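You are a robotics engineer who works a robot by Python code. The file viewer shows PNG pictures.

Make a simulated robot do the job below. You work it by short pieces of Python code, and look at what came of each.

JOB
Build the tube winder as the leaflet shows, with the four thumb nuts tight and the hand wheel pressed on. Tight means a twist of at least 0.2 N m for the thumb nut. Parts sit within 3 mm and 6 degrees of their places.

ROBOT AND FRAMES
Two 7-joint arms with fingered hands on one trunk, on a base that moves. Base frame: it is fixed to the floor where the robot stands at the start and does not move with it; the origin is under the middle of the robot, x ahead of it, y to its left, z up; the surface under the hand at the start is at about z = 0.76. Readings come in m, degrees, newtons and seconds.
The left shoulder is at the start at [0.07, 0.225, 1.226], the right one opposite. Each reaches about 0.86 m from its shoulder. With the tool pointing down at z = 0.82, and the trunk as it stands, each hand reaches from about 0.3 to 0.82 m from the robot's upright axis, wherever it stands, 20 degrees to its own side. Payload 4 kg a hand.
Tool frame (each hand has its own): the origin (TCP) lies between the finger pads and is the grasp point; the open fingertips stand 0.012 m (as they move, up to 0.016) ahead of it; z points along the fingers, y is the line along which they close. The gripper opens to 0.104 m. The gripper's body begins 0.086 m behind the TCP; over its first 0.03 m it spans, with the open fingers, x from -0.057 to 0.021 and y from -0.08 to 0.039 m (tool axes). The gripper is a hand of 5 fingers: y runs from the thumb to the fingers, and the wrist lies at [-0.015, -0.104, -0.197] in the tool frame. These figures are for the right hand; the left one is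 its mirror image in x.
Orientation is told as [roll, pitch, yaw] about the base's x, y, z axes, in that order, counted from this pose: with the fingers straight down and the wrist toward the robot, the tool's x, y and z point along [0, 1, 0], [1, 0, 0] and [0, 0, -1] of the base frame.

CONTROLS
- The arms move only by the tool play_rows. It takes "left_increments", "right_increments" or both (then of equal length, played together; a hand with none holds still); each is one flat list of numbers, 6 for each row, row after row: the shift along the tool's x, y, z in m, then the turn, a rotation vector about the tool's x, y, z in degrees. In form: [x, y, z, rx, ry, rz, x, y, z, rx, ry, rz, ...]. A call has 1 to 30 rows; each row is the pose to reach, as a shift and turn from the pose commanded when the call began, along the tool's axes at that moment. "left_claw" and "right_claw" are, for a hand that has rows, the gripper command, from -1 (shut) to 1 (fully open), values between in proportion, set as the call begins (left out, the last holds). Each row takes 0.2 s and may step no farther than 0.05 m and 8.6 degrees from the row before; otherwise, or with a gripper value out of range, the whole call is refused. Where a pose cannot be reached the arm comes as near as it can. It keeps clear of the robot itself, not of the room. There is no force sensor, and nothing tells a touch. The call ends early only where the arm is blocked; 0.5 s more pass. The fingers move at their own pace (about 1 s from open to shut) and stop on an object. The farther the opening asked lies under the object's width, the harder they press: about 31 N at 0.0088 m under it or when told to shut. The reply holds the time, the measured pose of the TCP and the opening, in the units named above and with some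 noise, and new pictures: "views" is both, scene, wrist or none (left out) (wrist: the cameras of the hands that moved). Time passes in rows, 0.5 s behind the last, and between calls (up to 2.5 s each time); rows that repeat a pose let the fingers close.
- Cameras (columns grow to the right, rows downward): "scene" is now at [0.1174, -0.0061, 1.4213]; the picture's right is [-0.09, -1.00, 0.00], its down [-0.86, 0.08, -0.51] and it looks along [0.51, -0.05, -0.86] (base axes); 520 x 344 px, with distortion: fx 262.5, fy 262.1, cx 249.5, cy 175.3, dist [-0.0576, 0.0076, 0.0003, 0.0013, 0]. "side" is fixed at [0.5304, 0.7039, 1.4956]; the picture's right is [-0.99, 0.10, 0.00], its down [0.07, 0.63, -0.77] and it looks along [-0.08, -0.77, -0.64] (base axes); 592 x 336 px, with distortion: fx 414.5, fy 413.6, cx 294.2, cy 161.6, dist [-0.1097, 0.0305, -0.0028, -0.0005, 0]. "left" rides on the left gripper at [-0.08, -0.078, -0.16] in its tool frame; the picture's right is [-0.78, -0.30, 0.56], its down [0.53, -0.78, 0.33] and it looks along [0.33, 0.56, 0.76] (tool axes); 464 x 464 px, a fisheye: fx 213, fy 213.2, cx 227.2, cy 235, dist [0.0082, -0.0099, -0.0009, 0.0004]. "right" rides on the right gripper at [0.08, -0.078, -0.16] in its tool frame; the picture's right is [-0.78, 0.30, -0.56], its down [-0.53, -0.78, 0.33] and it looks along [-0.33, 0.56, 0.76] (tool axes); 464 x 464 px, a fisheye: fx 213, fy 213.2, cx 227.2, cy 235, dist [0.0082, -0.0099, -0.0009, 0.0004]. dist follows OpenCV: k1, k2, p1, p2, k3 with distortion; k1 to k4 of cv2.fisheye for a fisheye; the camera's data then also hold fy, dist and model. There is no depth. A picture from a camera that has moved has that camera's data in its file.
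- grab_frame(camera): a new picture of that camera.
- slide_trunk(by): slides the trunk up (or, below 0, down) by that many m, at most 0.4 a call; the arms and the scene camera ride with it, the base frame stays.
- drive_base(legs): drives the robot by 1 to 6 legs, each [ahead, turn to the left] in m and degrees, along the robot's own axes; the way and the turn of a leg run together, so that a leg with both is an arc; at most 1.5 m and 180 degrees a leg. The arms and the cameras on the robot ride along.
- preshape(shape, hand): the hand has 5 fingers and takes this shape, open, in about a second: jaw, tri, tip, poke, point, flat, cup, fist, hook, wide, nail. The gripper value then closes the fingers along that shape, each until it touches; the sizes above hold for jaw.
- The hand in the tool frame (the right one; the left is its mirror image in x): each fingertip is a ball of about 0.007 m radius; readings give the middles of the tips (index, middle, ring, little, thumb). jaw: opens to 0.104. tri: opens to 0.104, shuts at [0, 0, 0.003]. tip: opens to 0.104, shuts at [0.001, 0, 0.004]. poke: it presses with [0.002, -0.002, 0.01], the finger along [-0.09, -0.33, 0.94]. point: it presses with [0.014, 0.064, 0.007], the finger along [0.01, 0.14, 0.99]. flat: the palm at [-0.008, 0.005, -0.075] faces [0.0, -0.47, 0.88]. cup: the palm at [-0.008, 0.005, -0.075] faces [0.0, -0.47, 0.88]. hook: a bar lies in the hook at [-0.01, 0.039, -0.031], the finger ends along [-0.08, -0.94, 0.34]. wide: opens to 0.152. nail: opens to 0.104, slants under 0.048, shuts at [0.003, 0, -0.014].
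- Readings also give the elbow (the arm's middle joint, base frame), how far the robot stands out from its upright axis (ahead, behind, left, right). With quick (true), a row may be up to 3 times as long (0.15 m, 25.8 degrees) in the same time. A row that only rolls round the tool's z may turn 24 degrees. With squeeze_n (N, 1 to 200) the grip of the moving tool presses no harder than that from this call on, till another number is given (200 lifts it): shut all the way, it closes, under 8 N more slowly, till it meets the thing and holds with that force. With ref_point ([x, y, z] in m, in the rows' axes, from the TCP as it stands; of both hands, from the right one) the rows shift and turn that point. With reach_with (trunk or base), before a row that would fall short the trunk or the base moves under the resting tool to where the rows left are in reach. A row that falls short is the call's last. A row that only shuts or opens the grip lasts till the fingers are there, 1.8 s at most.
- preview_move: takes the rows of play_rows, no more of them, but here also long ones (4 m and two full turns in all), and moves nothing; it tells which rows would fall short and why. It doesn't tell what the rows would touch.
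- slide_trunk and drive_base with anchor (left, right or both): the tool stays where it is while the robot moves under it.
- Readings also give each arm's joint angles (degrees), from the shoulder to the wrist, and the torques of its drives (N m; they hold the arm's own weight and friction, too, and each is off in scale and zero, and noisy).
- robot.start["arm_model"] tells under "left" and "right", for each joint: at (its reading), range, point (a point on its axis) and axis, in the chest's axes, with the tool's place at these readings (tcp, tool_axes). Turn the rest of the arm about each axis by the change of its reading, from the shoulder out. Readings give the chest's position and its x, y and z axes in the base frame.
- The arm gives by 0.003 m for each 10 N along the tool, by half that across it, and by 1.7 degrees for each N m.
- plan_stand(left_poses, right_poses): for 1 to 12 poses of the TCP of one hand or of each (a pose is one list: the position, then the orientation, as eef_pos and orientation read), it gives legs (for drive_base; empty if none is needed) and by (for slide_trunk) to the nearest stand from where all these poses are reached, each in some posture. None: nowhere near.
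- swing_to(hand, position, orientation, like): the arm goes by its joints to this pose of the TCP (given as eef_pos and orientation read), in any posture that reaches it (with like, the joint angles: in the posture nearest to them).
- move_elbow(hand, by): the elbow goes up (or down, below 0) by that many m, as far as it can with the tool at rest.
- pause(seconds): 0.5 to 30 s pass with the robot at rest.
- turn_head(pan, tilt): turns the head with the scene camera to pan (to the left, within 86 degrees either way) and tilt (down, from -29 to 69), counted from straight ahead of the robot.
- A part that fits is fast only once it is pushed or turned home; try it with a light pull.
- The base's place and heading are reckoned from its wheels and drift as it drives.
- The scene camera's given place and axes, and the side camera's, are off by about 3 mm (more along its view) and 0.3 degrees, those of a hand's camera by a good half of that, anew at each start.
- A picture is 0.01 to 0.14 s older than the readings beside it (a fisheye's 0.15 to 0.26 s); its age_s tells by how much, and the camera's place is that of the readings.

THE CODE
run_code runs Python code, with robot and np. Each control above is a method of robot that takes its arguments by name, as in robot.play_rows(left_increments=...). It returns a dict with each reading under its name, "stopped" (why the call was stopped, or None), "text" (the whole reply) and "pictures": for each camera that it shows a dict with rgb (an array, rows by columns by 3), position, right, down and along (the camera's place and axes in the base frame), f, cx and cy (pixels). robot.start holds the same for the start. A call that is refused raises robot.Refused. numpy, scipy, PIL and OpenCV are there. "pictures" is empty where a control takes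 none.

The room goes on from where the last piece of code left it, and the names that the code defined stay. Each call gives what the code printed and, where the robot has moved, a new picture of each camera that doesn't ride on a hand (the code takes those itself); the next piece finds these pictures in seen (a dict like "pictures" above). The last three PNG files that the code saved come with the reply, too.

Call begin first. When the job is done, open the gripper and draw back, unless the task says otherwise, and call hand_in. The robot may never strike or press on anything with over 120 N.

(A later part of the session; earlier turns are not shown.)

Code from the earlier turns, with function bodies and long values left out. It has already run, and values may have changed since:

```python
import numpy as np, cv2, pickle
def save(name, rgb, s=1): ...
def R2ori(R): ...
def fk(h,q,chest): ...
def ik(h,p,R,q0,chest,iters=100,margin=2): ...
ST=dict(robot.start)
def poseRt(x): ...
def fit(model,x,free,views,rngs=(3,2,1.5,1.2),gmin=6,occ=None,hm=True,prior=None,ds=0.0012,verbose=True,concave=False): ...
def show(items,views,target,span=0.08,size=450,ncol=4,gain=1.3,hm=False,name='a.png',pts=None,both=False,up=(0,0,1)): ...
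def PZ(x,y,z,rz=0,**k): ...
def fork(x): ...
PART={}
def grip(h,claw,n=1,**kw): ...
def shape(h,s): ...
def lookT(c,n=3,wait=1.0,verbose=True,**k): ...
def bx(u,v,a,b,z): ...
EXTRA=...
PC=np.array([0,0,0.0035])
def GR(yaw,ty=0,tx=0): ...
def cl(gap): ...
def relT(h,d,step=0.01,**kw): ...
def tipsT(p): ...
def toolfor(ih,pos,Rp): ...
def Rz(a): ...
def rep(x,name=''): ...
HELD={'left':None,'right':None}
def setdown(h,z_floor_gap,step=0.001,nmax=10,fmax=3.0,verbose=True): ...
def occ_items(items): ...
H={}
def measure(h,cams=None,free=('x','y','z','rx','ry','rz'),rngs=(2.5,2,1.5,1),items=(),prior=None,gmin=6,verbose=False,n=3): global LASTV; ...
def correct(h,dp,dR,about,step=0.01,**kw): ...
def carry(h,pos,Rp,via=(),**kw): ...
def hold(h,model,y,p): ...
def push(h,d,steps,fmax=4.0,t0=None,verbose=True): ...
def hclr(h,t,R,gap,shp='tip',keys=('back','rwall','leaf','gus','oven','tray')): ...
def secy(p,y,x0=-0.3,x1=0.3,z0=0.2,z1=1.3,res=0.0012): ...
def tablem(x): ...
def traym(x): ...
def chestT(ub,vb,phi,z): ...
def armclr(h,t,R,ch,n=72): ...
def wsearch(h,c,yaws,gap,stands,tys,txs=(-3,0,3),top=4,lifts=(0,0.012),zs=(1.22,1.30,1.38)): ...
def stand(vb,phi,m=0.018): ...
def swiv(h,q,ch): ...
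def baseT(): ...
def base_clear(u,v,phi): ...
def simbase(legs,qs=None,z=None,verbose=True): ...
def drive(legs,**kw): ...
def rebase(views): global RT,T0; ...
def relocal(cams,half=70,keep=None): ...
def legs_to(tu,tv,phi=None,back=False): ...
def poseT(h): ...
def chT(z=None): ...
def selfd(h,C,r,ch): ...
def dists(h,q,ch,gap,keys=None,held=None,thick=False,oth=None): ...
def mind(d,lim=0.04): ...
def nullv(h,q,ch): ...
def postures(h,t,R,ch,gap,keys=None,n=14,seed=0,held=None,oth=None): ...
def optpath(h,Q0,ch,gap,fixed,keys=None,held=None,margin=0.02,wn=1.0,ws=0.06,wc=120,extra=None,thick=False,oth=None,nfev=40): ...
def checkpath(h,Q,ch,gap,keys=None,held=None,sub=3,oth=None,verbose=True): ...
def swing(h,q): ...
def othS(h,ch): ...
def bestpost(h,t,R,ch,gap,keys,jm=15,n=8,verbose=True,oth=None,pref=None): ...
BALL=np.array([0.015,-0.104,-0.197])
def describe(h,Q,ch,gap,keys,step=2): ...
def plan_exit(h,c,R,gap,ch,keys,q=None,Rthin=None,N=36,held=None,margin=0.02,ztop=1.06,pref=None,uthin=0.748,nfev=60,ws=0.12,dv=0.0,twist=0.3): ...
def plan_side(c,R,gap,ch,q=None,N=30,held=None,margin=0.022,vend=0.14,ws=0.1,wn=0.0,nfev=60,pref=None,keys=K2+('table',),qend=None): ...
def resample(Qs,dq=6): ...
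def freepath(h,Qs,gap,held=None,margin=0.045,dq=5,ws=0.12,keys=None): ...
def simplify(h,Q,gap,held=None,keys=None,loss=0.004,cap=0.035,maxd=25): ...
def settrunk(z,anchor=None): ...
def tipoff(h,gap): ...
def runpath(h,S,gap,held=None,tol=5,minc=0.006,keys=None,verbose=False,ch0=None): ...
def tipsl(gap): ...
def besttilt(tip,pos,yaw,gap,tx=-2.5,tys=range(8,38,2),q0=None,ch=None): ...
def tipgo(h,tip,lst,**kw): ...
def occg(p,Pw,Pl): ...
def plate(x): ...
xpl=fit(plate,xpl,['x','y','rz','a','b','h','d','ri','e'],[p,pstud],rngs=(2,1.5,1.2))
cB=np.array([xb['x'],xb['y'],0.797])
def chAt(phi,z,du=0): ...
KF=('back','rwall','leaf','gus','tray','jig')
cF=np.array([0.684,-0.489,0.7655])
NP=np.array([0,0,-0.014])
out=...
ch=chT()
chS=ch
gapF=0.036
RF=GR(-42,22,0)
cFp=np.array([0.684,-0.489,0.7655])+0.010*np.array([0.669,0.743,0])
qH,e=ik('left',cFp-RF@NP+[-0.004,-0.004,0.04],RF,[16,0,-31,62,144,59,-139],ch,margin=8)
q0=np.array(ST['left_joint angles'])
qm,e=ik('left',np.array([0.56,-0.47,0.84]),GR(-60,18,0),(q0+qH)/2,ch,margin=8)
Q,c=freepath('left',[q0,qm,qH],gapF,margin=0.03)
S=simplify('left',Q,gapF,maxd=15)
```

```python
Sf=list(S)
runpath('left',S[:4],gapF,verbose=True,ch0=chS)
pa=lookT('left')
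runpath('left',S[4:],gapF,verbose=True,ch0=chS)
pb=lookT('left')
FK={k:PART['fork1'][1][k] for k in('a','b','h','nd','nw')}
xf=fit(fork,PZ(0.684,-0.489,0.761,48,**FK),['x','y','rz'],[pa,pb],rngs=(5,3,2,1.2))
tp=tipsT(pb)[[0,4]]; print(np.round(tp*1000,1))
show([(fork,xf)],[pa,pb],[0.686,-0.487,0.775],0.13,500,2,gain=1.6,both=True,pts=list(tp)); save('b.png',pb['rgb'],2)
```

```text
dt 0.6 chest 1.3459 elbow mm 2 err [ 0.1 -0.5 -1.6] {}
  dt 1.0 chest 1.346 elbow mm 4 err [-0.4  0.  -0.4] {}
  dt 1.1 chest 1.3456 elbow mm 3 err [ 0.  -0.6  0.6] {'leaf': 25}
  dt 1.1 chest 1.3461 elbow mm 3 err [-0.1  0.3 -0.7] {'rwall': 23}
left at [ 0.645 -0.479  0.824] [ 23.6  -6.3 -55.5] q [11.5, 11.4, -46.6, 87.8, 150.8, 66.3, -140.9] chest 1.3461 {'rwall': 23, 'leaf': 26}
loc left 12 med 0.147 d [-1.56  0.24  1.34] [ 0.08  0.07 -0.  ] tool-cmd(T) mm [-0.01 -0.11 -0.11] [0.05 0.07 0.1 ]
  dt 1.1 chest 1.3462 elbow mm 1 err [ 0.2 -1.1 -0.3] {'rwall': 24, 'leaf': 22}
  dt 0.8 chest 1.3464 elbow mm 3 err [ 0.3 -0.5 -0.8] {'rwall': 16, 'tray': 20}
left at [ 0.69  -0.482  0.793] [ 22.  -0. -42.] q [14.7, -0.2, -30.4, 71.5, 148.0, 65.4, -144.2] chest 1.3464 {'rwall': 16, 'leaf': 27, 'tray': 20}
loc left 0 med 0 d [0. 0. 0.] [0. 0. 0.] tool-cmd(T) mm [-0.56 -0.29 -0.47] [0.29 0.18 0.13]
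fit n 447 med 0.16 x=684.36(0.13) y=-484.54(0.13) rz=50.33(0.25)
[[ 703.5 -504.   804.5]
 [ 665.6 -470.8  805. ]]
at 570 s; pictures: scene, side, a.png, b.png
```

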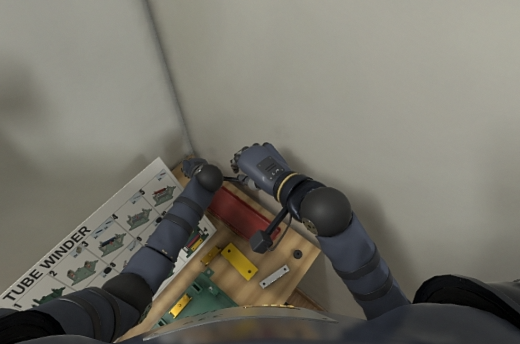

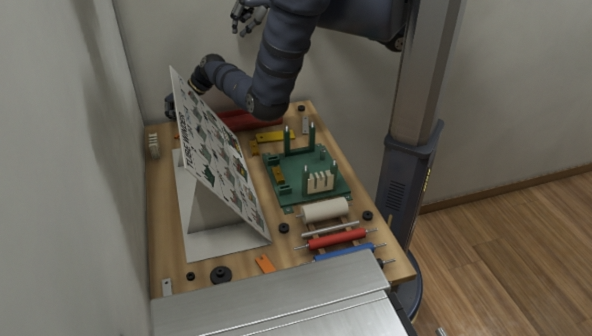

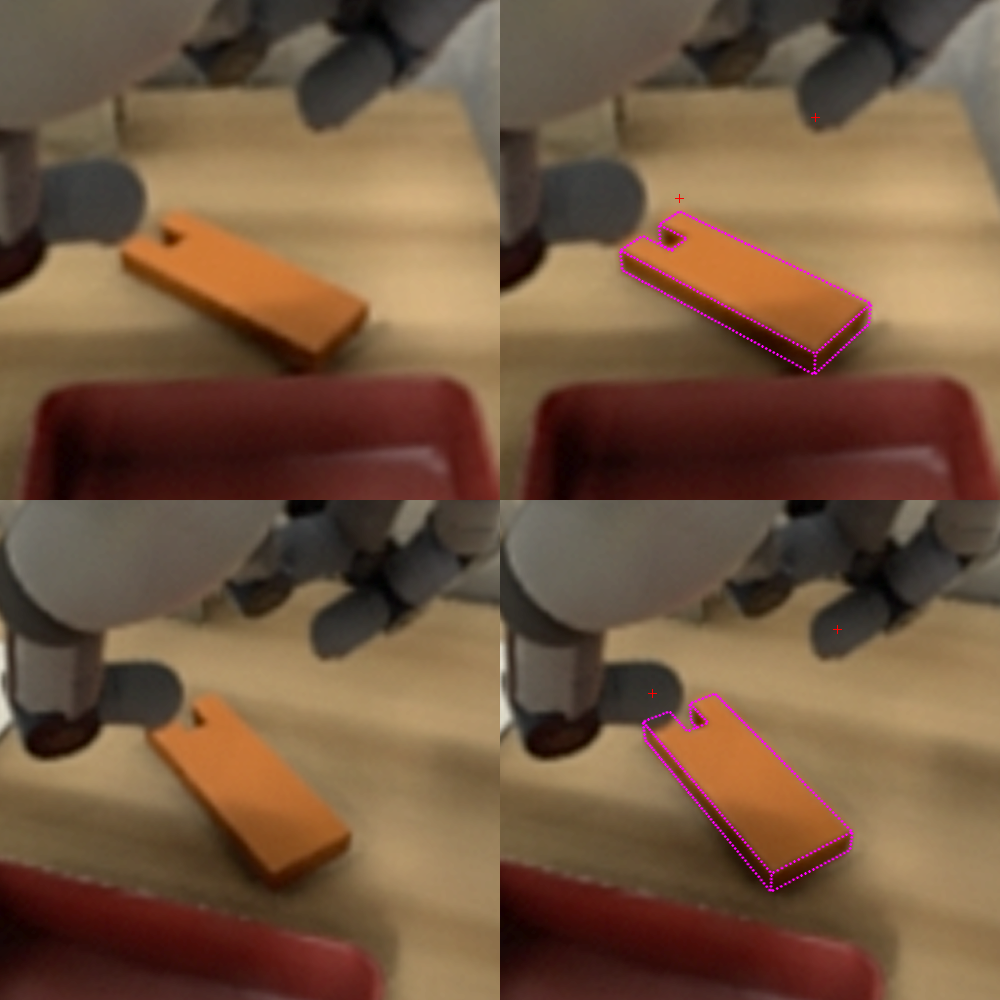

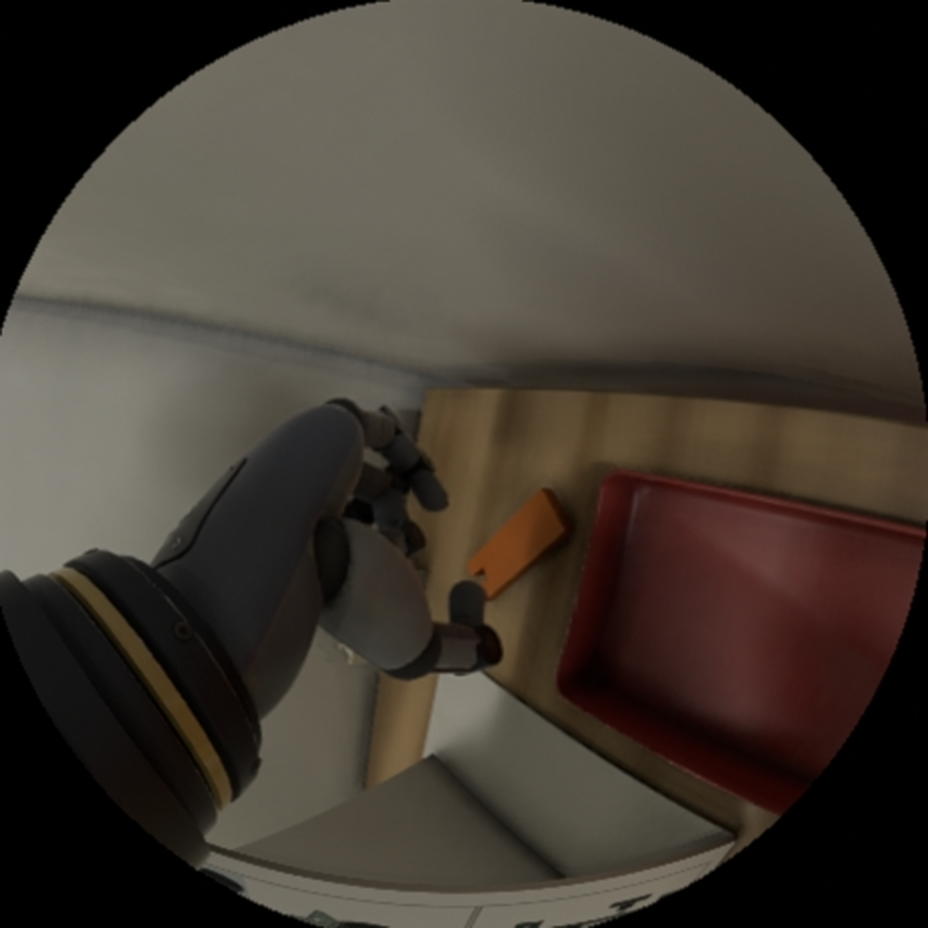

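```python
ft=np.array(ST['left_fingertips']); mid=(ft[0]+ft[4])/2; print(mid)
n=np.array([np.cos(np.radians(xf['rz'])),np.sin(np.radians(xf['rz'])),0]); cc=np.array([xf['x'],xf['y'],0])+0.005*n
for ty in (17,20,23,26):
    R=GR(xf['rz']-90,ty,0); t=cc+[0,0,0.768]-R@mid; q,e=ik('left',t,R,ST['left_joint angles'],chT()); print(ty,np.round(q),mind(dists('left',q,chT(),gapF)))
R=GR(xf['rz']-90,21,0)
tipgo('left',mid,[(cc+[0,0,0.79],R),(cc+[0,0,0.773],R)],step=0.006,astep=2,minc=0.0)
hit=setdown('left',0,0.001,8,2.0); print(hit,poseT('left'))
p=lookT('left'); tp=tipsT(p)[[0,4]]; print(np.round(tp*1000,1))
show([(fork,xf)],[p],cc+[0,0,0.768],0.1,600,2,gain=1.8,both=True,pts=list(tp))
```

```text
[-0.0022 -0.0002 -0.0146]
17 [  14.    0.  -29.   66.  149.   58. -139.] {'rwall': 26, 'table': 0, 'leaf': 7, 'tray': 6, 'blockB': 27, 'self': 34}
20 [  15.   -1.  -30.   64.  147.   60. -138.] {'rwall': 21, 'table': 0, 'leaf': 13, 'tray': 5, 'blockB': 29, 'self': 31}
23 [  16.   -1.  -31.   62.  144.   61. -137.] {'rwall': 17, 'table': 0, 'leaf': 20, 'tray': 4, 'blockB': 31, 'self': 27}
26 [  17.   -2.  -32.   60.  141.   63. -137.] {'rwall': 12, 'table': 0, 'leaf': 25, 'tray': 3, 'blockB': 34, 'self': 24}
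left pos [ 0.7669 -0.3461  0.7605] ori [ 21.   -0.1 -29.5] err mm [1.3 0.2 0.3] deg [-0.  -0.1 -0. ] gap 0.0355 q [15.0, -0.8, -29.8, 64.7, 145.9, 60.7, -138.3] elb [0.5088, -0.0811, 1.0313] t 571.5
  near: {'rwall': 0.019, 'table': 0.005, 'leaf': 0.017, 'tray': 0.008, 'blockB': 0.031}
  z 0.7592 F [-0.2 -0.2 -0. ]
  z 0.7582 F [-0.1  0.   0.1]
  z 0.7572 F [-0.2 -0.2  0.1]
  z 0.7562 F [-0.7 -0.   0.7]
  z 0.7552 F [ 0.3 -0.3 -0.5]
  z 0.7542 F [ 0.4  1.  -2.3]
True (array([ 0.692, -0.475,  0.754]), array([ 21. ,   0. , -39.7]))
loc left 0 med 0 d [0. 0. 0.] [0. 0. 0.] tool-cmd(T) mm [ 0.14 -1.    0.99] [-0.14 -0.14  0.02]
[[ 707.3 -497.5  767.9]
 [ 669.2 -465.2  768.7]]
at 580 s; pictures: scene, side, a.png
```

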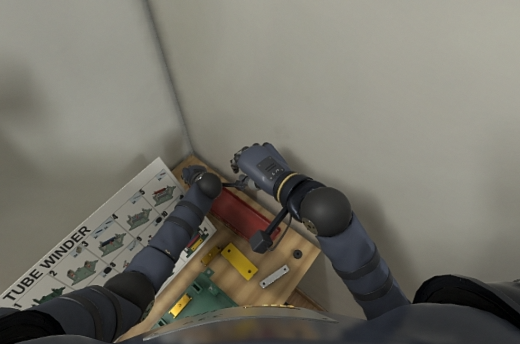

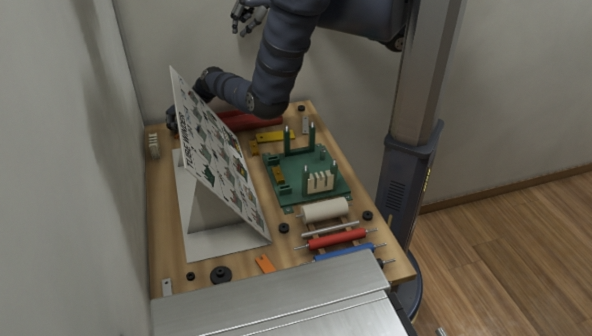

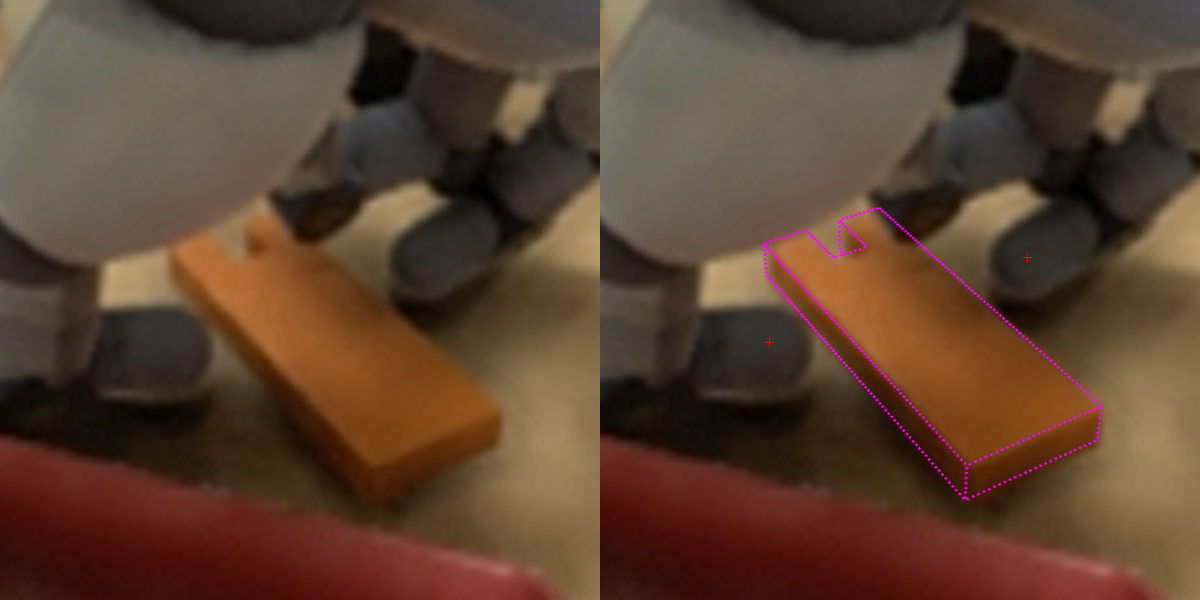

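```python
grip('left',-1,1,squeeze_n=5); grip('left',-1,1)
relT('left',[0,0,0.016],step=0.008,minc=-0.005)
p=lookT('left'); tp=tipsT(p)[[0,4]]; print(np.round(tp*1000,1),ST['left_finger_gap'])
PR={'x':0.002,'y':0.002,'z':0.002,'rx':4,'ry':4,'rz':4}
y=fit(fork,dict(xf,z=0.777),['x','y','z','rx','ry','rz'],[p],prior=PR,rngs=(4,3,2,1.2))
show([(fork,y)],[p],cc+[0,0,0.78],0.1,600,2,gain=1.8,both=True,pts=list(tp))
```

```text
left pos [ 0.7651 -0.3448  0.7552] ori [ 20.8  -0.2 -29.3] err mm [-0.5  1.5  1. ] deg [-0.3 -0.1  0.2] gap 0.02 q [15.2, -0.8, -29.8, 63.5, 145.6, 60.0, -137.7] elb [0.5113, -0.0806, 1.0347] t 581.0
left pos [ 0.765  -0.3448  0.7553] ori [ 20.8  -0.2 -29.3] err mm [-0.6  1.5  1.1] deg [-0.3 -0.1  0.2] gap 0.0192 q [15.2, -0.8, -29.8, 63.6, 145.6, 60.0, -137.7] elb [0.5083, -0.0799, 1.033] t 581.5
left pos [ 0.7651 -0.3458  0.7696] ori [ 20.9   0.  -29.6] err mm [-0.5  0.5 -0.6] deg [-0.1  0.  -0.1] gap 0.0192 q [14.5, -0.5, -29.5, 67.3, 146.6, 62.4, -139.9] elb [0.5075, -0.0726, 1.0316] t 582.4
  near: {'rwall': 0.019, 'table': 0.014, 'leaf': 0.017, 'tray': 0.015, 'blockB': 0.034}
loc left 0 med 0 d [0. 0. 0.] [0. 0. 0.] tool-cmd(T) mm [-0.76 -0.14 -0.76] [-0.04  0.04  0.05]
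[[ 699.5 -492.   780. ]
 [ 673.6 -469.2  782.6]] 0.0192
fit n 112 med 0.21 x=682.09(1.27) y=-484.70(0.50) z=774.64(1.10) rx=1.40(1.43) ry=-0.52(1.42) rz=51.09(1.12)
at 583 s; pictures: scene, side, a.png
```

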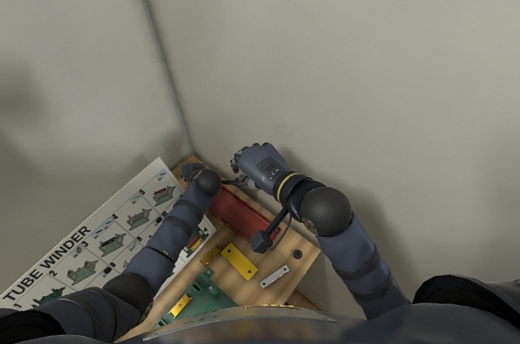

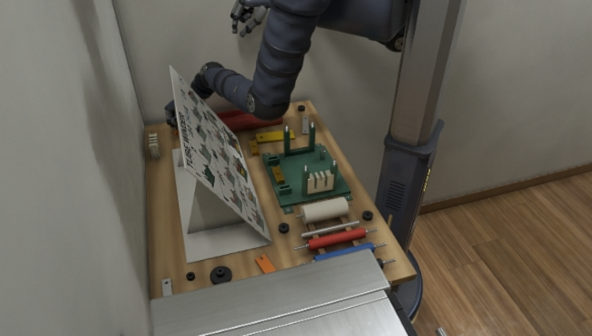

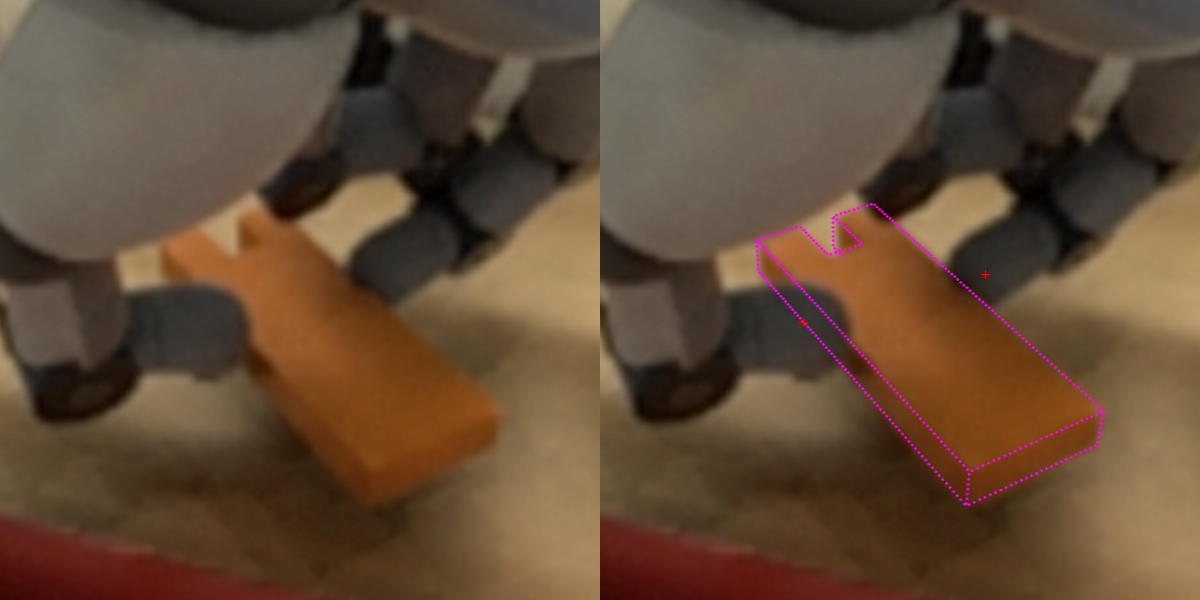

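```python
hold('left',fork,y,p); ih=H['left'][2]; gapH=0.02
KA=('back','rwall','leaf','gus','tray','jig')
for phi in (-45.5,-10):
  for z in (1.33,1.42):
    for rz in (90,120,150,180):
        t,Rt=toolfor(ih,(0.39,-0.385,0.767),Rz(rz)); print(phi,z,rz,end=' ')
        bestpost('left',t,Rt,chAt(phi,z),gapH,KA,n=5,pref=np.array(ST['left_joint angles']),jm=12)
```

```text
-45.5 1.33 90 none
-45.5 1.33 120 none
-45.5 1.33 150 none
-45.5 1.33 180 [  33.    1.  -83.   67. -114.  102.   18.] {'rwall': 38, 'jig': 34, 'tray': 7} arm {} [ 0.549 -0.225  1.055]
-45.5 1.42 90 [ 15. -11. -87.  50.  -5. -99. 121.] {'rwall': 40, 'tray': 34, 'self': -13} arm {'self': -13} [ 0.431 -0.203  1.111]
-45.5 1.42 120 none
-45.5 1.42 150 none
-45.5 1.42 180 [  37.  -11. -106.   36.  -96.   83.    3.] {'rwall': 38, 'jig': 34, 'tray': 7, 'self': 7} arm {'self': 7} [ 0.504 -0.276  1.161]
-10 1.33 90 none
-10 1.33 120 none
-10 1.33 150 none
-10 1.33 180 none
-10 1.42 90 none
-10 1.42 120 none
-10 1.42 150 none
-10 1.42 180 none
at 583 s; pictures: none, as the robot has not moved
```

```python
ch=chT(); o=othS('left',ch)
for tg in [(0.44,-0.392,0.767),(0.42,-0.39,0.767)]:
    q=np.array([12,25,-65,105,152,62,-140.])
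    for rz in (20,35,50,65,80):
        t,Rt=toolfor(ih,tg,Rz(rz)); q,e=ik('left',t,Rt,q,ch,margin=8); print(tg,rz,np.round(q),round(e,4),mind(dists('left',q,ch,gapH,oth=o)))
        bestpost('left',t,Rt,ch,gapH,KA,n=3,pref=q,jm=10,oth=o)
```

```text
(0.44, -0.392, 0.767) 20 [  -0.   18.  -69.   96.  144.   67. -130.] 0.0 {'table': 6, 'jig': 30, 'tray': -6, 'pad2': 27, 'plate': 0}
[   0.   18.  -70.   96.  144.   68. -130.] {'jig': 30, 'tray': -6} arm {} [ 0.492 -0.031  1.027]
(0.44, -0.392, 0.767) 35 [  -3.   11.  -65.   92.  139.   76. -122.] 0.0 {'table': 6, 'tray': -5, 'pad2': 24, 'plate': 0}
[  -4.   11.  -64.   92.  139.   75. -123.] {'tray': -5} arm {} [ 0.451 -0.042  1.019]
(0.44, -0.392, 0.767) 50 [  -5.    5.  -61.   88.  135.   84. -115.] 0.0 {'table': 6, 'tray': 0, 'pad2': 19, 'plate': 0}
[  -4.    5.  -62.   88.  136.   84. -114.] {'tray': 0} arm {} [ 0.426 -0.064  1.016]
(0.44, -0.392, 0.767) 65 [  -6.   -1.  -56.   83.  133.   91. -107.] 0.0 {'table': 6, 'tray': 10, 'pad2': 15, 'plate': 0, 'self': 26}
[  -4.   -1.  -58.   83.  135.   92. -105.] {'tray': 10, 'self': 30} arm {'self': 30} [ 0.403 -0.088  1.017]
(0.44, -0.392, 0.767) 80 [ -5.  -8. -51.  78. 132.  97. -98.] 0.0 {'table': 6, 'tray': 21, 'pad2': 9, 'plate': 0, 'self': 6}
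[  4.  -2. -64.  78. 147. 104. -89.] {'tray': 21, 'self': 24} arm {'self': 24} [ 0.428 -0.126  1.019]
(0.42, -0.39, 0.767) 20 [  -2.   16.  -70.   96.  141.   68. -129.] 0.0 {'table': 6, 'jig': 32, 'tray': -5, 'pad2': 37, 'plate': 0}
[  -1.   16.  -71.   96.  142.   69. -129.] {'jig': 32, 'tray': -5} arm {} [ 0.481 -0.033  1.024]
(0.42, -0.39, 0.767) 35 [  -5.   10.  -66.   92.  137.   77. -122.] 0.0 {'table': 6, 'jig': 40, 'tray': -4, 'pad2': 31, 'plate': 0}
[  -5.   10.  -66.   92.  137.   77. -122.] {'jig': 40, 'tray': -4} arm {} [ 0.44  -0.044  1.019]
(0.42, -0.39, 0.767) 50 [  -6.    3.  -62.   87.  133.   84. -114.] 0.0 {'table': 6, 'tray': 2, 'pad2': 27, 'plate': 0}
[  -5.    4.  -63.   87.  135.   85. -113.] {'tray': 2} arm {} [ 0.415 -0.065  1.017]
(0.42, -0.39, 0.767) 65 [  -7.   -3.  -57.   82.  131.   91. -105.] 0.0 {'table': 6, 'tray': 12, 'pad2': 26, 'plate': 0, 'self': 21}
[  -1.    0.  -65.   82.  139.   96. -101.] {'tray': 12, 'self': 31} arm {'self': 31} [ 0.415 -0.096  1.016]
(0.42, -0.39, 0.767) 80 [ -7.  -9. -52.  77. 130.  97. -97.] 0.0 {'table': 6, 'tray': 23, 'pad2': 22, 'plate': 0, 'self': 0}
[  3.  -3. -66.  77. 146. 105. -88.] {'tray': 22, 'self': 19} arm {'self': 19} [ 0.417 -0.127  1.019]
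at 583 s; pictures: none, as the robot has not moved
```

```python
relT('left',[-0.003,-0.003,0.03],step=0.008,minc=0.005,quiet=True)
ch=chT(); chS=ch; tgF=np.array((0.428,-0.380,0.767))
t,Rt=toolfor(ih,tgF+[0,0,0.04],Rz(58)); qT,e=ik('left',t,Rt,[-4,5,-62,87,135,86,-112],ch,margin=8); print(np.round(qT),e)
q0=np.array(ST['left_joint angles'])
Q,c=freepath('left',[q0,Sf[3],Sf[2],qT],gapH,held=HELD['left'],margin=0.03)
S=simplify('left',Q,gapH,held=HELD['left'],maxd=15); describe('left',S,ch,gapH,None,1)
if c>0.012:
    runpath('left',S,gapH,held=HELD['left'],verbose=True,ch0=chS)
    carry('left',tgF+[0,0,0.012],Rz(58),step=0.008,minc=0.003)
    y,vs,chg=measure('left',cams=['left'],verbose=True); rep(y); print(chg)
    show([(fork,y),PART['plate']],vs,tgF+[0,0,0.01],0.16,600,2,gain=1.5,both=True)
```

```text
[  -7.    4.  -61.   95.  134.   94. -114.] 3.5065909779589484e-05
path clearance mm {'rwall': (16, 0), 'leaf': (23, 0), 'tray': (24, 1), 'pad2': (35, 11), 'self': (31, 0), 'arm': (25, 4)}
0 [  14.   -0.  -29.   74.  148.   67. -144.] [ 0.69  -0.479  0.801] [ 21.  -0. -40.] ball [ 0.573 -0.456  0.99 ] {'rwall': 16}
1 [   7.    1.  -42.   84.  142.   77. -132.] [ 0.6   -0.469  0.813] [ 21.  -3. -39.] ball [ 0.475 -0.44   0.997] {}
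2 [   4.    0.  -47.   88.  140.   81. -128.] [ 0.554 -0.462  0.816] [ 19.  -4. -38.] ball [ 0.431 -0.43   1.   ] {}
3 [  -5.    3.  -59.   94.  135.   92. -116.] [ 0.456 -0.393  0.807] [ 19.  -2. -34.] ball [ 0.336 -0.373  0.995] {}
4 [  -7.    4.  -61.   95.  134.   94. -114.] [ 0.436 -0.37   0.802] [ 20.  -1. -33.] ball [ 0.317 -0.356  0.99 ] {}
  dt 1.0 chest 1.3461 elbow mm 6 err [ 1.  -0.5  0.3] {}
  dt 1.0 chest 1.3458 elbow mm 8 err [-0.4 -0.2 -0.8] {}
  dt 1.0 chest 1.3462 elbow mm 8 err [0.3 0.3 0.2] {'tray': 24}
  dt 0.8 chest 1.3458 elbow mm 10 err [ 0.3 -0.1 -1.6] {}
left at [ 0.436 -0.37   0.802] [ 19.9  -1.  -32.7] q [-8.2, 2.9, -59.4, 95.3, 132.4, 93.0, -114.8] chest 1.3458 {}
left pos [ 0.495  -0.2883  0.7739] ori [ 19.8  -1.  -22.5] err mm [ 0.  -0.5  0.3] deg [-0.1  0.1  0. ] gap 0.0199 q [-7.9, 2.2, -59.0, 89.5, 132.5, 89.3, -111.4] elb [0.4076, 0.0107, 1.0185] t 589.5
  near: {'table': 0.019, 'tray': 0.022, 'pad2': 0.024, 'plate': 0.013, 'held_plate': 0.012}
loc left 29 med 0.048 d [-0.06 -0.15  1.36] [-0.03 -0.09 -0.05] tool-cmd(T) mm [-0.65 -0.85  1.08] [-0.2   0.1  -0.06]
fit n 94 med 0.14 x=426.71(0.96) y=-381.22(0.57) z=780.02(0.79) rx=-0.44(1.02) ry=-0.85(1.14) rz=-0.41(0.77)
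 at [ 426.71 -381.22  780.02] rpy [-0.98  0.14 57.52]
0.0007680239828379062
at 591 s; pictures: scene, side, a.png
```

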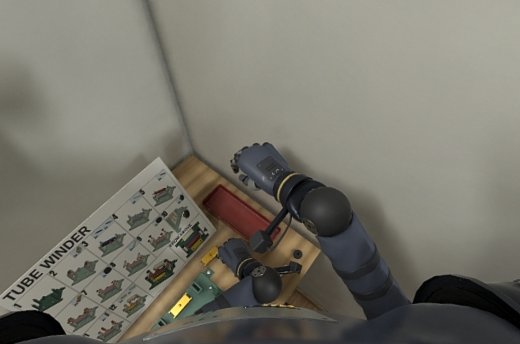

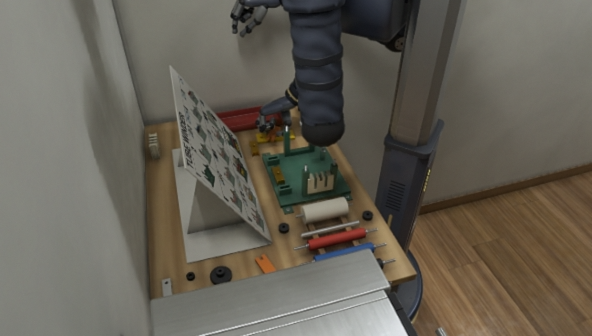

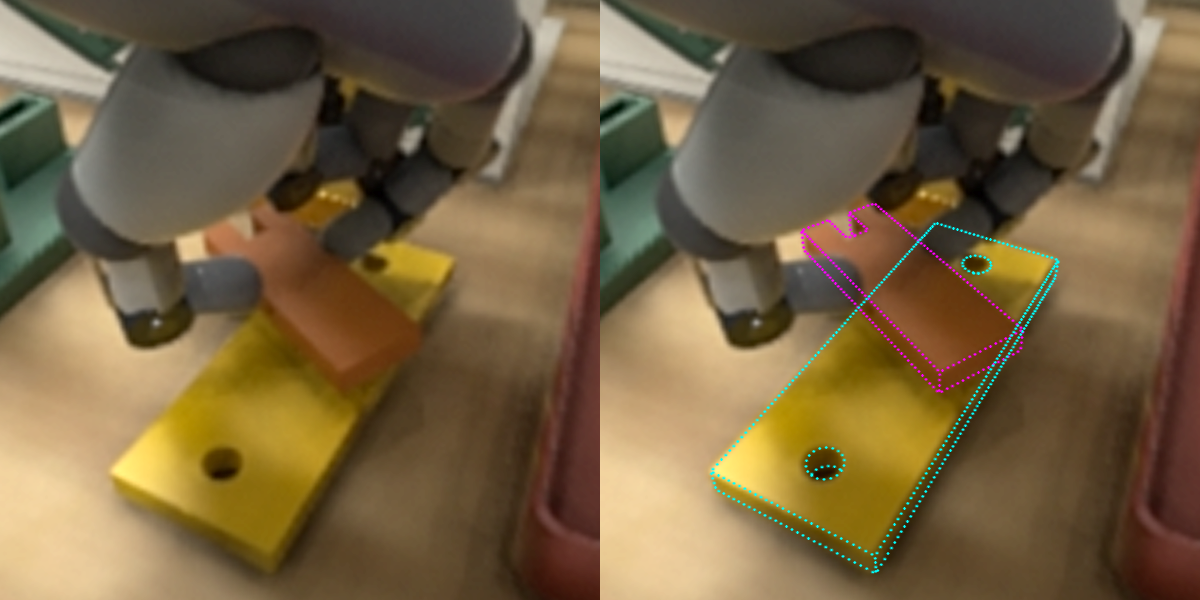

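```python
relT('left',[0,-0.002,-0.008],step=0.004,minc=0.0,quiet=True)
hit=setdown('left',0,0.001,8,1.5); print(hit)
relT('left',[0,0,0.0012],minc=-0.006,quiet=True)
grip('left',cl(0.036),3); HELD['left']=None
relT('left',[0,0,0.035],step=0.005,minc=-0.006)
p=lookT('left')
xpl2=fit(plate,xpl,['x','y','rz','h'],[p],occ=occ_items([(fork,PZ(0.427,-0.383,0.767,57.5,**FK))]))
x=fit(fork,PZ(0.427,-0.383,0.761+xpl2['h'],57.5,**FK),['x','y','rz'],[p]); PART['fork2']=(fork,x); PART['plate']=(plate,xpl2)
EXTRA['plate']=[bx(0.421,-0.3866,0.057,0.026,0.767),bx(x['x'],x['y'],0.028,0.034,0.775)]
show([(fork,x),(plate,xpl2)],[p],poseRt(x)[1],0.15,500,2,gain=1.5,both=True)
```

```text
z 0.7646 F [-0.2  0.2 -0.1]
  z 0.7636 F [ 0.   0.  -1.4]
  z 0.7626 F [-0.4  0.  -2.2]
True
left pos [ 0.4951 -0.289   0.7631] ori [ 19.6  -1.1 -22.6] err mm [-0.2  0.8 -0.7] deg [-0.3  0.  -0.1] gap 0.0358 q [-7.6, 1.8, -58.7, 87.0, 132.5, 87.8, -110.2] elb [0.402, 0.0057, 1.0166] t 597.6
left pos [ 0.4952 -0.2894  0.7993] ori [ 19.6  -1.  -22.5] err mm [-0.1  0.4  0.5] deg [-0.3  0.1  0. ] gap 0.0358 q [-7.9, 2.7, -59.5, 94.6, 132.7, 92.8, -114.5] elb [0.4058, 0.0119, 1.0199] t 599.4
  near: {'tray': 0.036, 'pad2': 0.037, 'plate': 0.038}
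loc left 32 med 0.057 d [-0.1  -0.59  0.33] [-0.06 -0.06 -0.1 ] tool-cmd(T) mm [-0.39 -0.63  1.28] [-0.2   0.09 -0.04]
fit n 339 med 0.17 x=423.56(0.14) y=-385.33(0.11) rz=-4.38(0.12) h=4.71(0.22)
fit n 203 med 0.22 x=427.76(0.28) y=-384.37(0.39) rz=55.67(0.30)
at 600 s; pictures: scene, side, a.png
```

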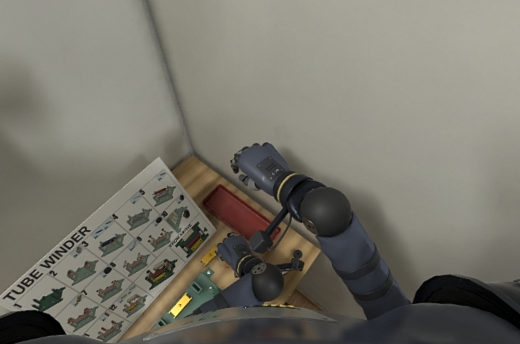

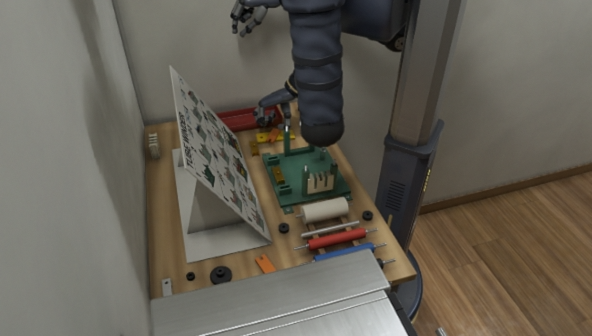

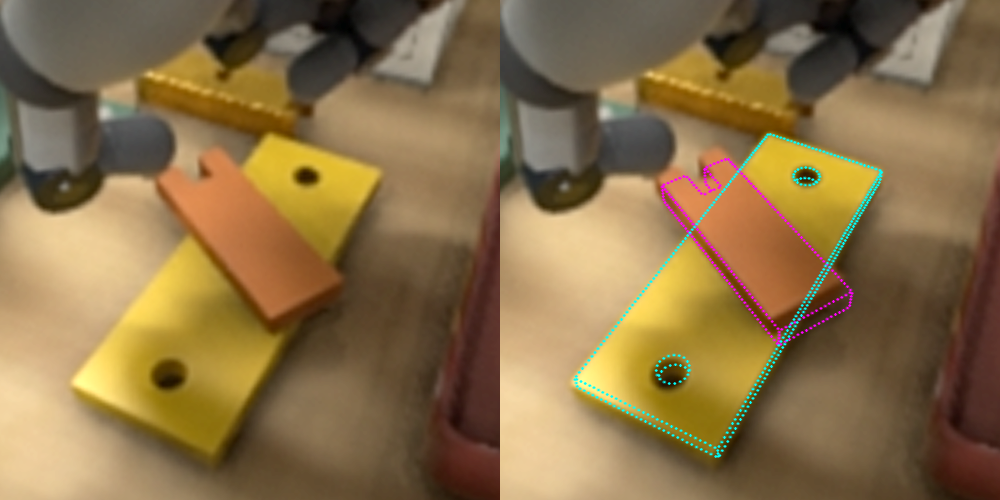

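```python
print(robot.start['left_joint angles'],robot.start['right_joint angles'],ST['right_joint angles'],baseT())
relT('left',[0.02,0.02,0.06],step=0.02,quiet=True)
ch=chT(); chS=ch
qpark=np.array([0,30,-20,125,10,-50,0.])
for qp in ([0,30,-20,125,10,-50,0.],[10,30,-20,130,10,-50,0.],[-8,13,-31,138,5,-58,3.],[5,35,-30,130,5,-55,0.]):
    for phi in (-45,-20,0):
        c=chAt(phi,1.30); pp,RR,pts,_=fk('left',np.array(qp),c); print(qp,phi,np.round(pp,3),np.round(R2ori(RR)),np.round(pts[3],3),mind(dists('left',np.array(qp),c,0.036),0.06))
```

```text
[46.9, 24.6, -13.9, 112.5, 28.7, -113.9, 23.3] [29.3, 40.2, -16.6, 143.4, 39.3, -114.9, 45.6] [-8.3, 13.3, -31.2, 138.5, 5.5, -57.2, 2.6] (np.float64(0.22102091903076265), np.float64(-0.19314692403283704), np.float64(-45.49650813262879))
[0, 30, -20, 125, 10, -50, 0.0] -45 [ 0.702 -0.434  0.973] [ 21. -24. -81.] [0.555 0.016 1.011] {'leaf': -9, 'gus': 20}
[0, 30, -20, 125, 10, -50, 0.0] -20 [ 0.758 -0.208  0.973] [ 21. -24. -56.] [0.436 0.137 1.011] {'back': 20, 'oven': 54, 'leaf': 2, 'gus': 35}
[0, 30, -20, 125, 10, -50, 0.0] 0 [ 0.731 -0.024  0.973] [ 21. -24. -36.] [0.31  0.191 1.011] {'back': 43, 'oven': 52, 'leaf': -11, 'gus': 50}
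[10, 30, -20, 130, 10, -50, 0.0] -45 [ 0.715 -0.472  1.089] [ 29. -36. -88.] [ 0.591 -0.02   1.019] {'rwall': 55, 'leaf': 18, 'gus': 34}
[10, 30, -20, 130, 10, -50, 0.0] -20 [ 0.786 -0.237  1.089] [ 29. -36. -63.] [0.483 0.12  1.019] {'back': 4}
[10, 30, -20, 130, 10, -50, 0.0] 0 [ 0.767 -0.041  1.089] [ 29. -36. -43.] [0.36  0.191 1.019] {'back': 17, 'oven': 18, 'leaf': 60}
[-8, 13, -31, 138, 5, -58, 3.0] -45 [ 0.513 -0.47   1.013] [ -0. -29. -79.] [ 0.455 -0.018  0.977] {'rwall': 55, 'self': 35}
[-8, 13, -31, 138, 5, -58, 3.0] -20 [ 0.603 -0.321  1.013] [ -0. -29. -54.] [0.359 0.064 0.977] {'leaf': 48, 'gus': 55, 'self': 35}
[-8, 13, -31, 138, 5, -58, 3.0] 0 [ 0.623 -0.182  1.013] [ -0. -29. -34.] [0.263 0.096 0.977] {'leaf': 34, 'self': 35}
[5, 35, -30, 130, 5, -55, 0.0] -45 [ 0.67  -0.439  0.991] [ 30. -20. -91.] [0.587 0.015 1.027] {'leaf': -7, 'gus': 44}
[5, 35, -30, 130, 5, -55, 0.0] -20 [ 0.732 -0.226  0.991] [ 30. -20. -66.] [0.464 0.15  1.027] {'back': 50, 'oven': 44, 'leaf': -6}
[5, 35, -30, 130, 5, -55, 0.0] 0 [ 0.713 -0.05   0.991] [ 30. -20. -46.] [0.332 0.213 1.027] {'oven': 29, 'leaf': -8, 'gus': 28}
at 602 s; pictures: scene, side
```

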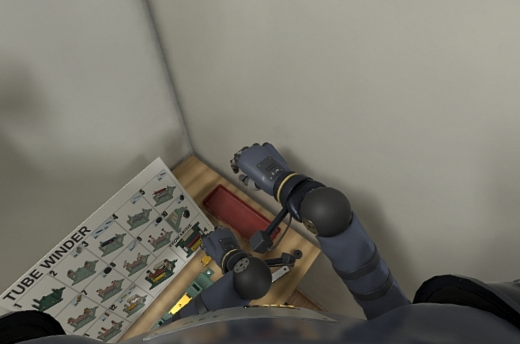

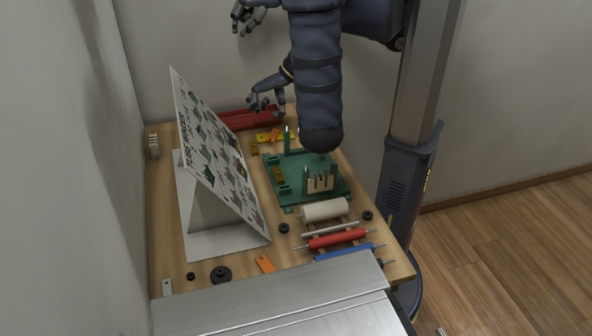

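```python
rs=np.random.RandomState(0); best=[]
chs=[chAt(phi,z) for phi in (-45,-22,0) for z in (1.27,1.345)]
def parkscore(q):
    m=9
    for c in chs:
        d=dists('left',q,c,0.036); d['self']=d['self']+0.03
        m=min(m,min(v.min() for v in d.values()))
        if m<0.02: return m
    pp=fk('left',q,(np.array([0,0,1.3]),np.eye(3)))[0]
    return min(m,0.09)+0.02*min(pp[1],0.15)/0.15
qc=np.array(ST['left_joint angles'])
for i in range(2500):
    q=np.array([rs.uniform(-20,70),rs.uniform(10,100),rs.uniform(-110,0),rs.uniform(100,138),rs.uniform(60,150),rs.uniform(0,100),rs.uniform(-140,-40)])
    best.append((parkscore(q)-2e-5*np.abs(q-qc).sum(),q))
best.sort(key=lambda o:-o[0])
for s,q in best[:5]:
    pp,RR,pts,_=fk('left',q,chs[1]); print(round(s,3),np.round(q),np.round(pp,3),np.round(R2ori(RR)),np.round(pts[3],3),np.round(fk('left',q,chs[5])[0],3))
```

```text
0.103 [  52.   94.   -8.  132.  120.   35. -114.] [ 0.675 -0.211  1.734] [ 157.  -20. -146.] [0.66  0.152 1.373] [0.555 0.116 1.734]
0.103 [  49.   97.   -7.  135.   61.   59. -114.] [ 0.486 -0.16   1.676] [-150.   13. -134.] [0.65  0.159 1.385] [0.385 0.017 1.676]
0.103 [  67.   98.  -19.  134.   68.   43. -101.] [ 0.523 -0.182  1.712] [-169.   12. -134.] [0.642 0.167 1.377] [0.427 0.028 1.712]
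0.102 [ 64.  99.  -8. 138.  94.  58. -47.] [ 0.474 -0.121  1.738] [160.  -2. 157.] [0.636 0.172 1.384] [0.349 0.036 1.738]
0.102 [ 59.  97.  -9. 135.  90.  39. -59.] [ 0.552 -0.204  1.73 ] [ 152.   -9. -179.] [0.647 0.163 1.38 ] [0.462 0.034 1.73 ]
at 602 s; pictures: none, as the robot has not moved
```

```python
best=[]
for i in range(6000):
    q=np.array([rs.uniform(-30,70),rs.uniform(10,100),rs.uniform(-125,0),rs.uniform(100,138),rs.uniform(60,150),rs.uniform(20,105),rs.uniform(-140,-40)])
    pp,RR,pts,_=fk('left',q,chs[1])
    if max(pp[2],pts[5][2])>1.38: continue
    best.append((parkscore(q)-3e-5*np.abs(q-qc).sum(),q))
best.sort(key=lambda o:-o[0])
for s,q in best[:5]:
    pp,RR,pts,_=fk('left',q,chs[1]); print(round(s,3),np.round(q),np.round(pp,3),np.round(R2ori(RR)),np.round(pts[3],3),np.round(fk('left',q,chs[5])[0],3),np.round(fk('left',q,chs[5])[2][3],3))
qpark=np.round(best[0][1])
Q,c=freepath('left',[qc,qpark],0.036,margin=0.05)
S=simplify('left',Q,0.036,maxd=25); describe('left',S,ch,0.036,None,1)
```

```text
0.103 [ -21.   77. -124.  135.   94.   98. -110.] [0.421 0.066 0.981] [ 31.  12. -85.] [0.623 0.172 1.263] [0.179 0.132 0.981] [0.247 0.349 1.263]
0.1 [ -18.   85. -122.  133.   70.   62.  -51.] [0.315 0.001 1.003] [-22.  -5. -74.] [0.644 0.165 1.305] [0.15  0.01  1.003] [0.266 0.359 1.305]
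0.097 [ -24.   86. -104.  135.   94.   23.  -67.] [0.249 0.046 0.975] [-37.   9. -99.] [0.645 0.164 1.306] [ 0.072 -0.004  0.975] [0.268 0.359 1.306]
0.096 [ -20.   75. -114.  131.  141.   21.  -96.] [0.165 0.1   0.99 ] [ -56.   26. -105.] [0.621 0.168 1.249] [-0.025 -0.025  0.99 ] [0.248 0.345 1.249]
0.094 [ -25.   89. -105.  131.   74.  101. -111.] [0.552 0.    1.034] [ 58.  -6. -96.] [0.652 0.16  1.324] [0.318 0.178 1.034] [0.276 0.361 1.324]
path clearance mm {'jig': (39, 0), 'self': (37, 9)}
0 [  -9.    7.  -58.  110.  133.   99. -123.] [ 0.457 -0.352  0.86 ] [ 20.  -1. -33.] ball [ 0.338 -0.337  1.049] {}
1 [  -7.   12.  -61.  112.  129.   99. -122.] [ 0.487 -0.346  0.873] [ 22.  -8. -35.] ball [ 0.347 -0.32   1.046] {}
2 [  -7.   22.  -68.  116.  123.   99. -121.] [ 0.514 -0.307  0.883] [ 29. -15. -43.] ball [ 0.35  -0.266  1.03 ] {}
3 [ -11.   47.  -89.  124.  110.   99. -116.] [ 0.501 -0.166  0.891] [ 41. -13. -66.] ball [ 0.337 -0.09   1.022] {}
4 [ -13.   56.  -99.  127.  106.   99. -115.] [ 0.481 -0.097  0.901] [ 42.  -7. -74.] ball [ 0.331 -0.015  1.045] {}
5 [ -19.   73. -119.  133.   96.   98. -111.] [0.43  0.037 0.961] [ 34.   8. -84.] ball [0.326 0.104 1.147] {}
6 [ -21.   77. -124.  135.   94.   98. -110.] [0.421 0.067 0.984] [ 31.  13. -86.] ball [0.328 0.124 1.18 ] {}
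at 602 s; pictures: none, as the robot has not moved
```

```python
runpath('left',S,0.036,ch0=chS)
print(baseT()); simbase([[0,35]]); simbase([[0,45]])
R=GR(87,-42,4); KB=('back','rwall','leaf','gus','tray','jig','plate','pad2')
for phi in (-20,-15,-10,-5):
  for z in (1.27,1.33):
    print(phi,z,end=' '); bestpost('right',cB-R@PC,R,chAt(phi,z),0.078,KB,n=1,pref=np.array(ST['right_joint angles']))
```

```text
dt 1.0 chest 1.3477 elbow mm 11 err [ 0.2 -0.5  0.5] {}
  dt 1.5 chest 1.347 elbow mm 12 err [-1.1  0.8  0.5] {}
  dt 1.3 chest 1.3467 elbow mm 8 err [-1.1 -1.3  1.3] {}
left at [0.421 0.067 0.984] [ 30.9  12.5 -86. ] q [-24.7, 77.6, -120.1, 135.0, 93.5, 97.0, -109.7] chest 1.3467 {}
(np.float64(0.22102091903076265), np.float64(-0.19314692403283704), np.float64(-45.49650813262879))
end [  0.221  -0.193 -10.497] {'legs': 0.071, 'col': 0.021, 'r_rwall': 0.028, 'r_leaf': 0.065, 'r_gus': 0.077}
end [ 0.221 -0.193 -0.497] {'legs': 0.071, 'col': 0.02, 'r_rwall': 0.027, 'r_leaf': 0.058, 'r_gus': 0.076}
-20 1.27 [  20.    1.  -16.   74.   47.  -61. -117.] {'back': 22, 'rwall': 31, 'leaf': 33, 'gus': 31, 'self': 40} arm {'rwall': 33, 'self': 40} [ 0.333 -0.472  0.966]
-20 1.33 [  22.    2.  -20.   61. -125.   51.   54.] {'back': 22, 'rwall': 31, 'leaf': 33, 'gus': 31} arm {'rwall': 31} [ 0.339 -0.478  1.03 ]
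-15 1.27 [  16.    5.  -13.   79.   48.  -61. -115.] {'back': 22, 'rwall': 31, 'leaf': 33, 'gus': 31} arm {'rwall': 31} [ 0.332 -0.479  0.96 ]
-15 1.33 [  17.    4.  -14.   67. -127.   53.   55.] {'back': 22, 'rwall': 31, 'leaf': 33, 'gus': 31} arm {'rwall': 32} [ 0.338 -0.475  1.021]
-10 1.27 [  12.    6.   -6.   84.   47.  -63. -115.] {'back': 22, 'rwall': 31, 'leaf': 33, 'gus': 31} arm {'rwall': 33} [ 0.333 -0.473  0.953]
-10 1.33 [  13.    7.   -9.   72. -127.   54.   56.] {'back': 22, 'rwall': 31, 'leaf': 33, 'gus': 31} arm {'rwall': 31} [ 0.337 -0.477  1.015]
-5 1.27 [   8.    9.   -3.   88.   49.  -62. -114.] {'back': 22, 'rwall': 30, 'leaf': 33, 'gus': 31} arm {'rwall': 30} [ 0.332 -0.482  0.951]
-5 1.33 [   9.   12.   -8.   77. -124.   52.   59.] {'back': 22, 'rwall': 21, 'leaf': 33, 'gus': 31} arm {'rwall': 21} [ 0.336 -0.493  1.014]
at 608 s; pictures: scene, side
```

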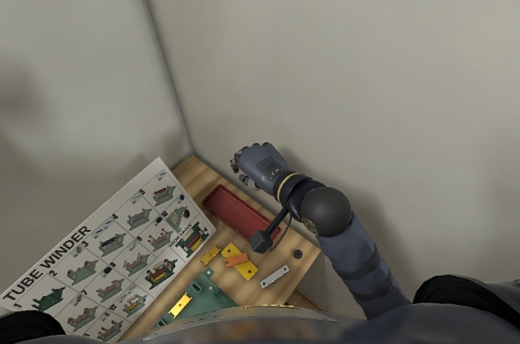

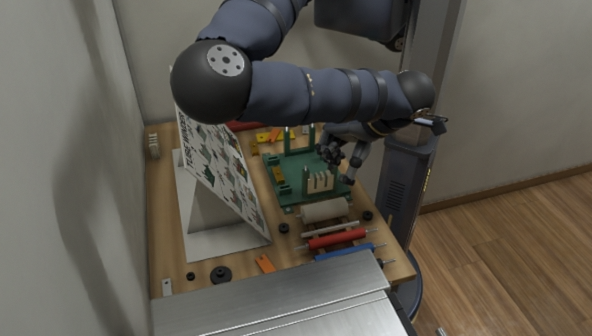

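```python
drive([[0,37.5]])
print(poseT('right'),poseT('left'))
o=relocal(['right','left'])
pr=lookT('right'); save('a.png',pr['rgb'],2)
```

```text
stopped: None base [ 0.217  -0.1887 -8.6965] []
(array([ 0.611, -0.258,  1.063]), array([  0.1, -30. ,  26.4])) (array([0.225, 0.139, 0.984]), array([ 30.8,  12.3, -48.8]))
loc right 148 med 0.046 d [-0.02  0.   -0.  ] [-0. -0. -0.] tool-cmd(T) mm [-1.54 -1.63 -0.66] [-0.01  0.16 -0.07]
loc left 35 med 0.07 d [0.12 0.25 0.19] [-0.01  0.02 -0.02] tool-cmd(T) mm [ 0.85 -0.02  0.68] [-0.08  0.36 -0.26]
frame: yaw [10.17 10.46] shift [[-1.9 -0.6 -0.7]
 [ 0.1 -2.6 -3.1]] base [ 0.2176 -0.1888 -8.8157]
loc right 148 med 0.047 d [ 0.79 -0.93  0.66] [0.06 0.11 0.13] tool-cmd(T) mm [-2.17 -0.63 -0.62] [-0.02  0.13  0.03]
at 613 s; pictures: scene, side, a.png
```

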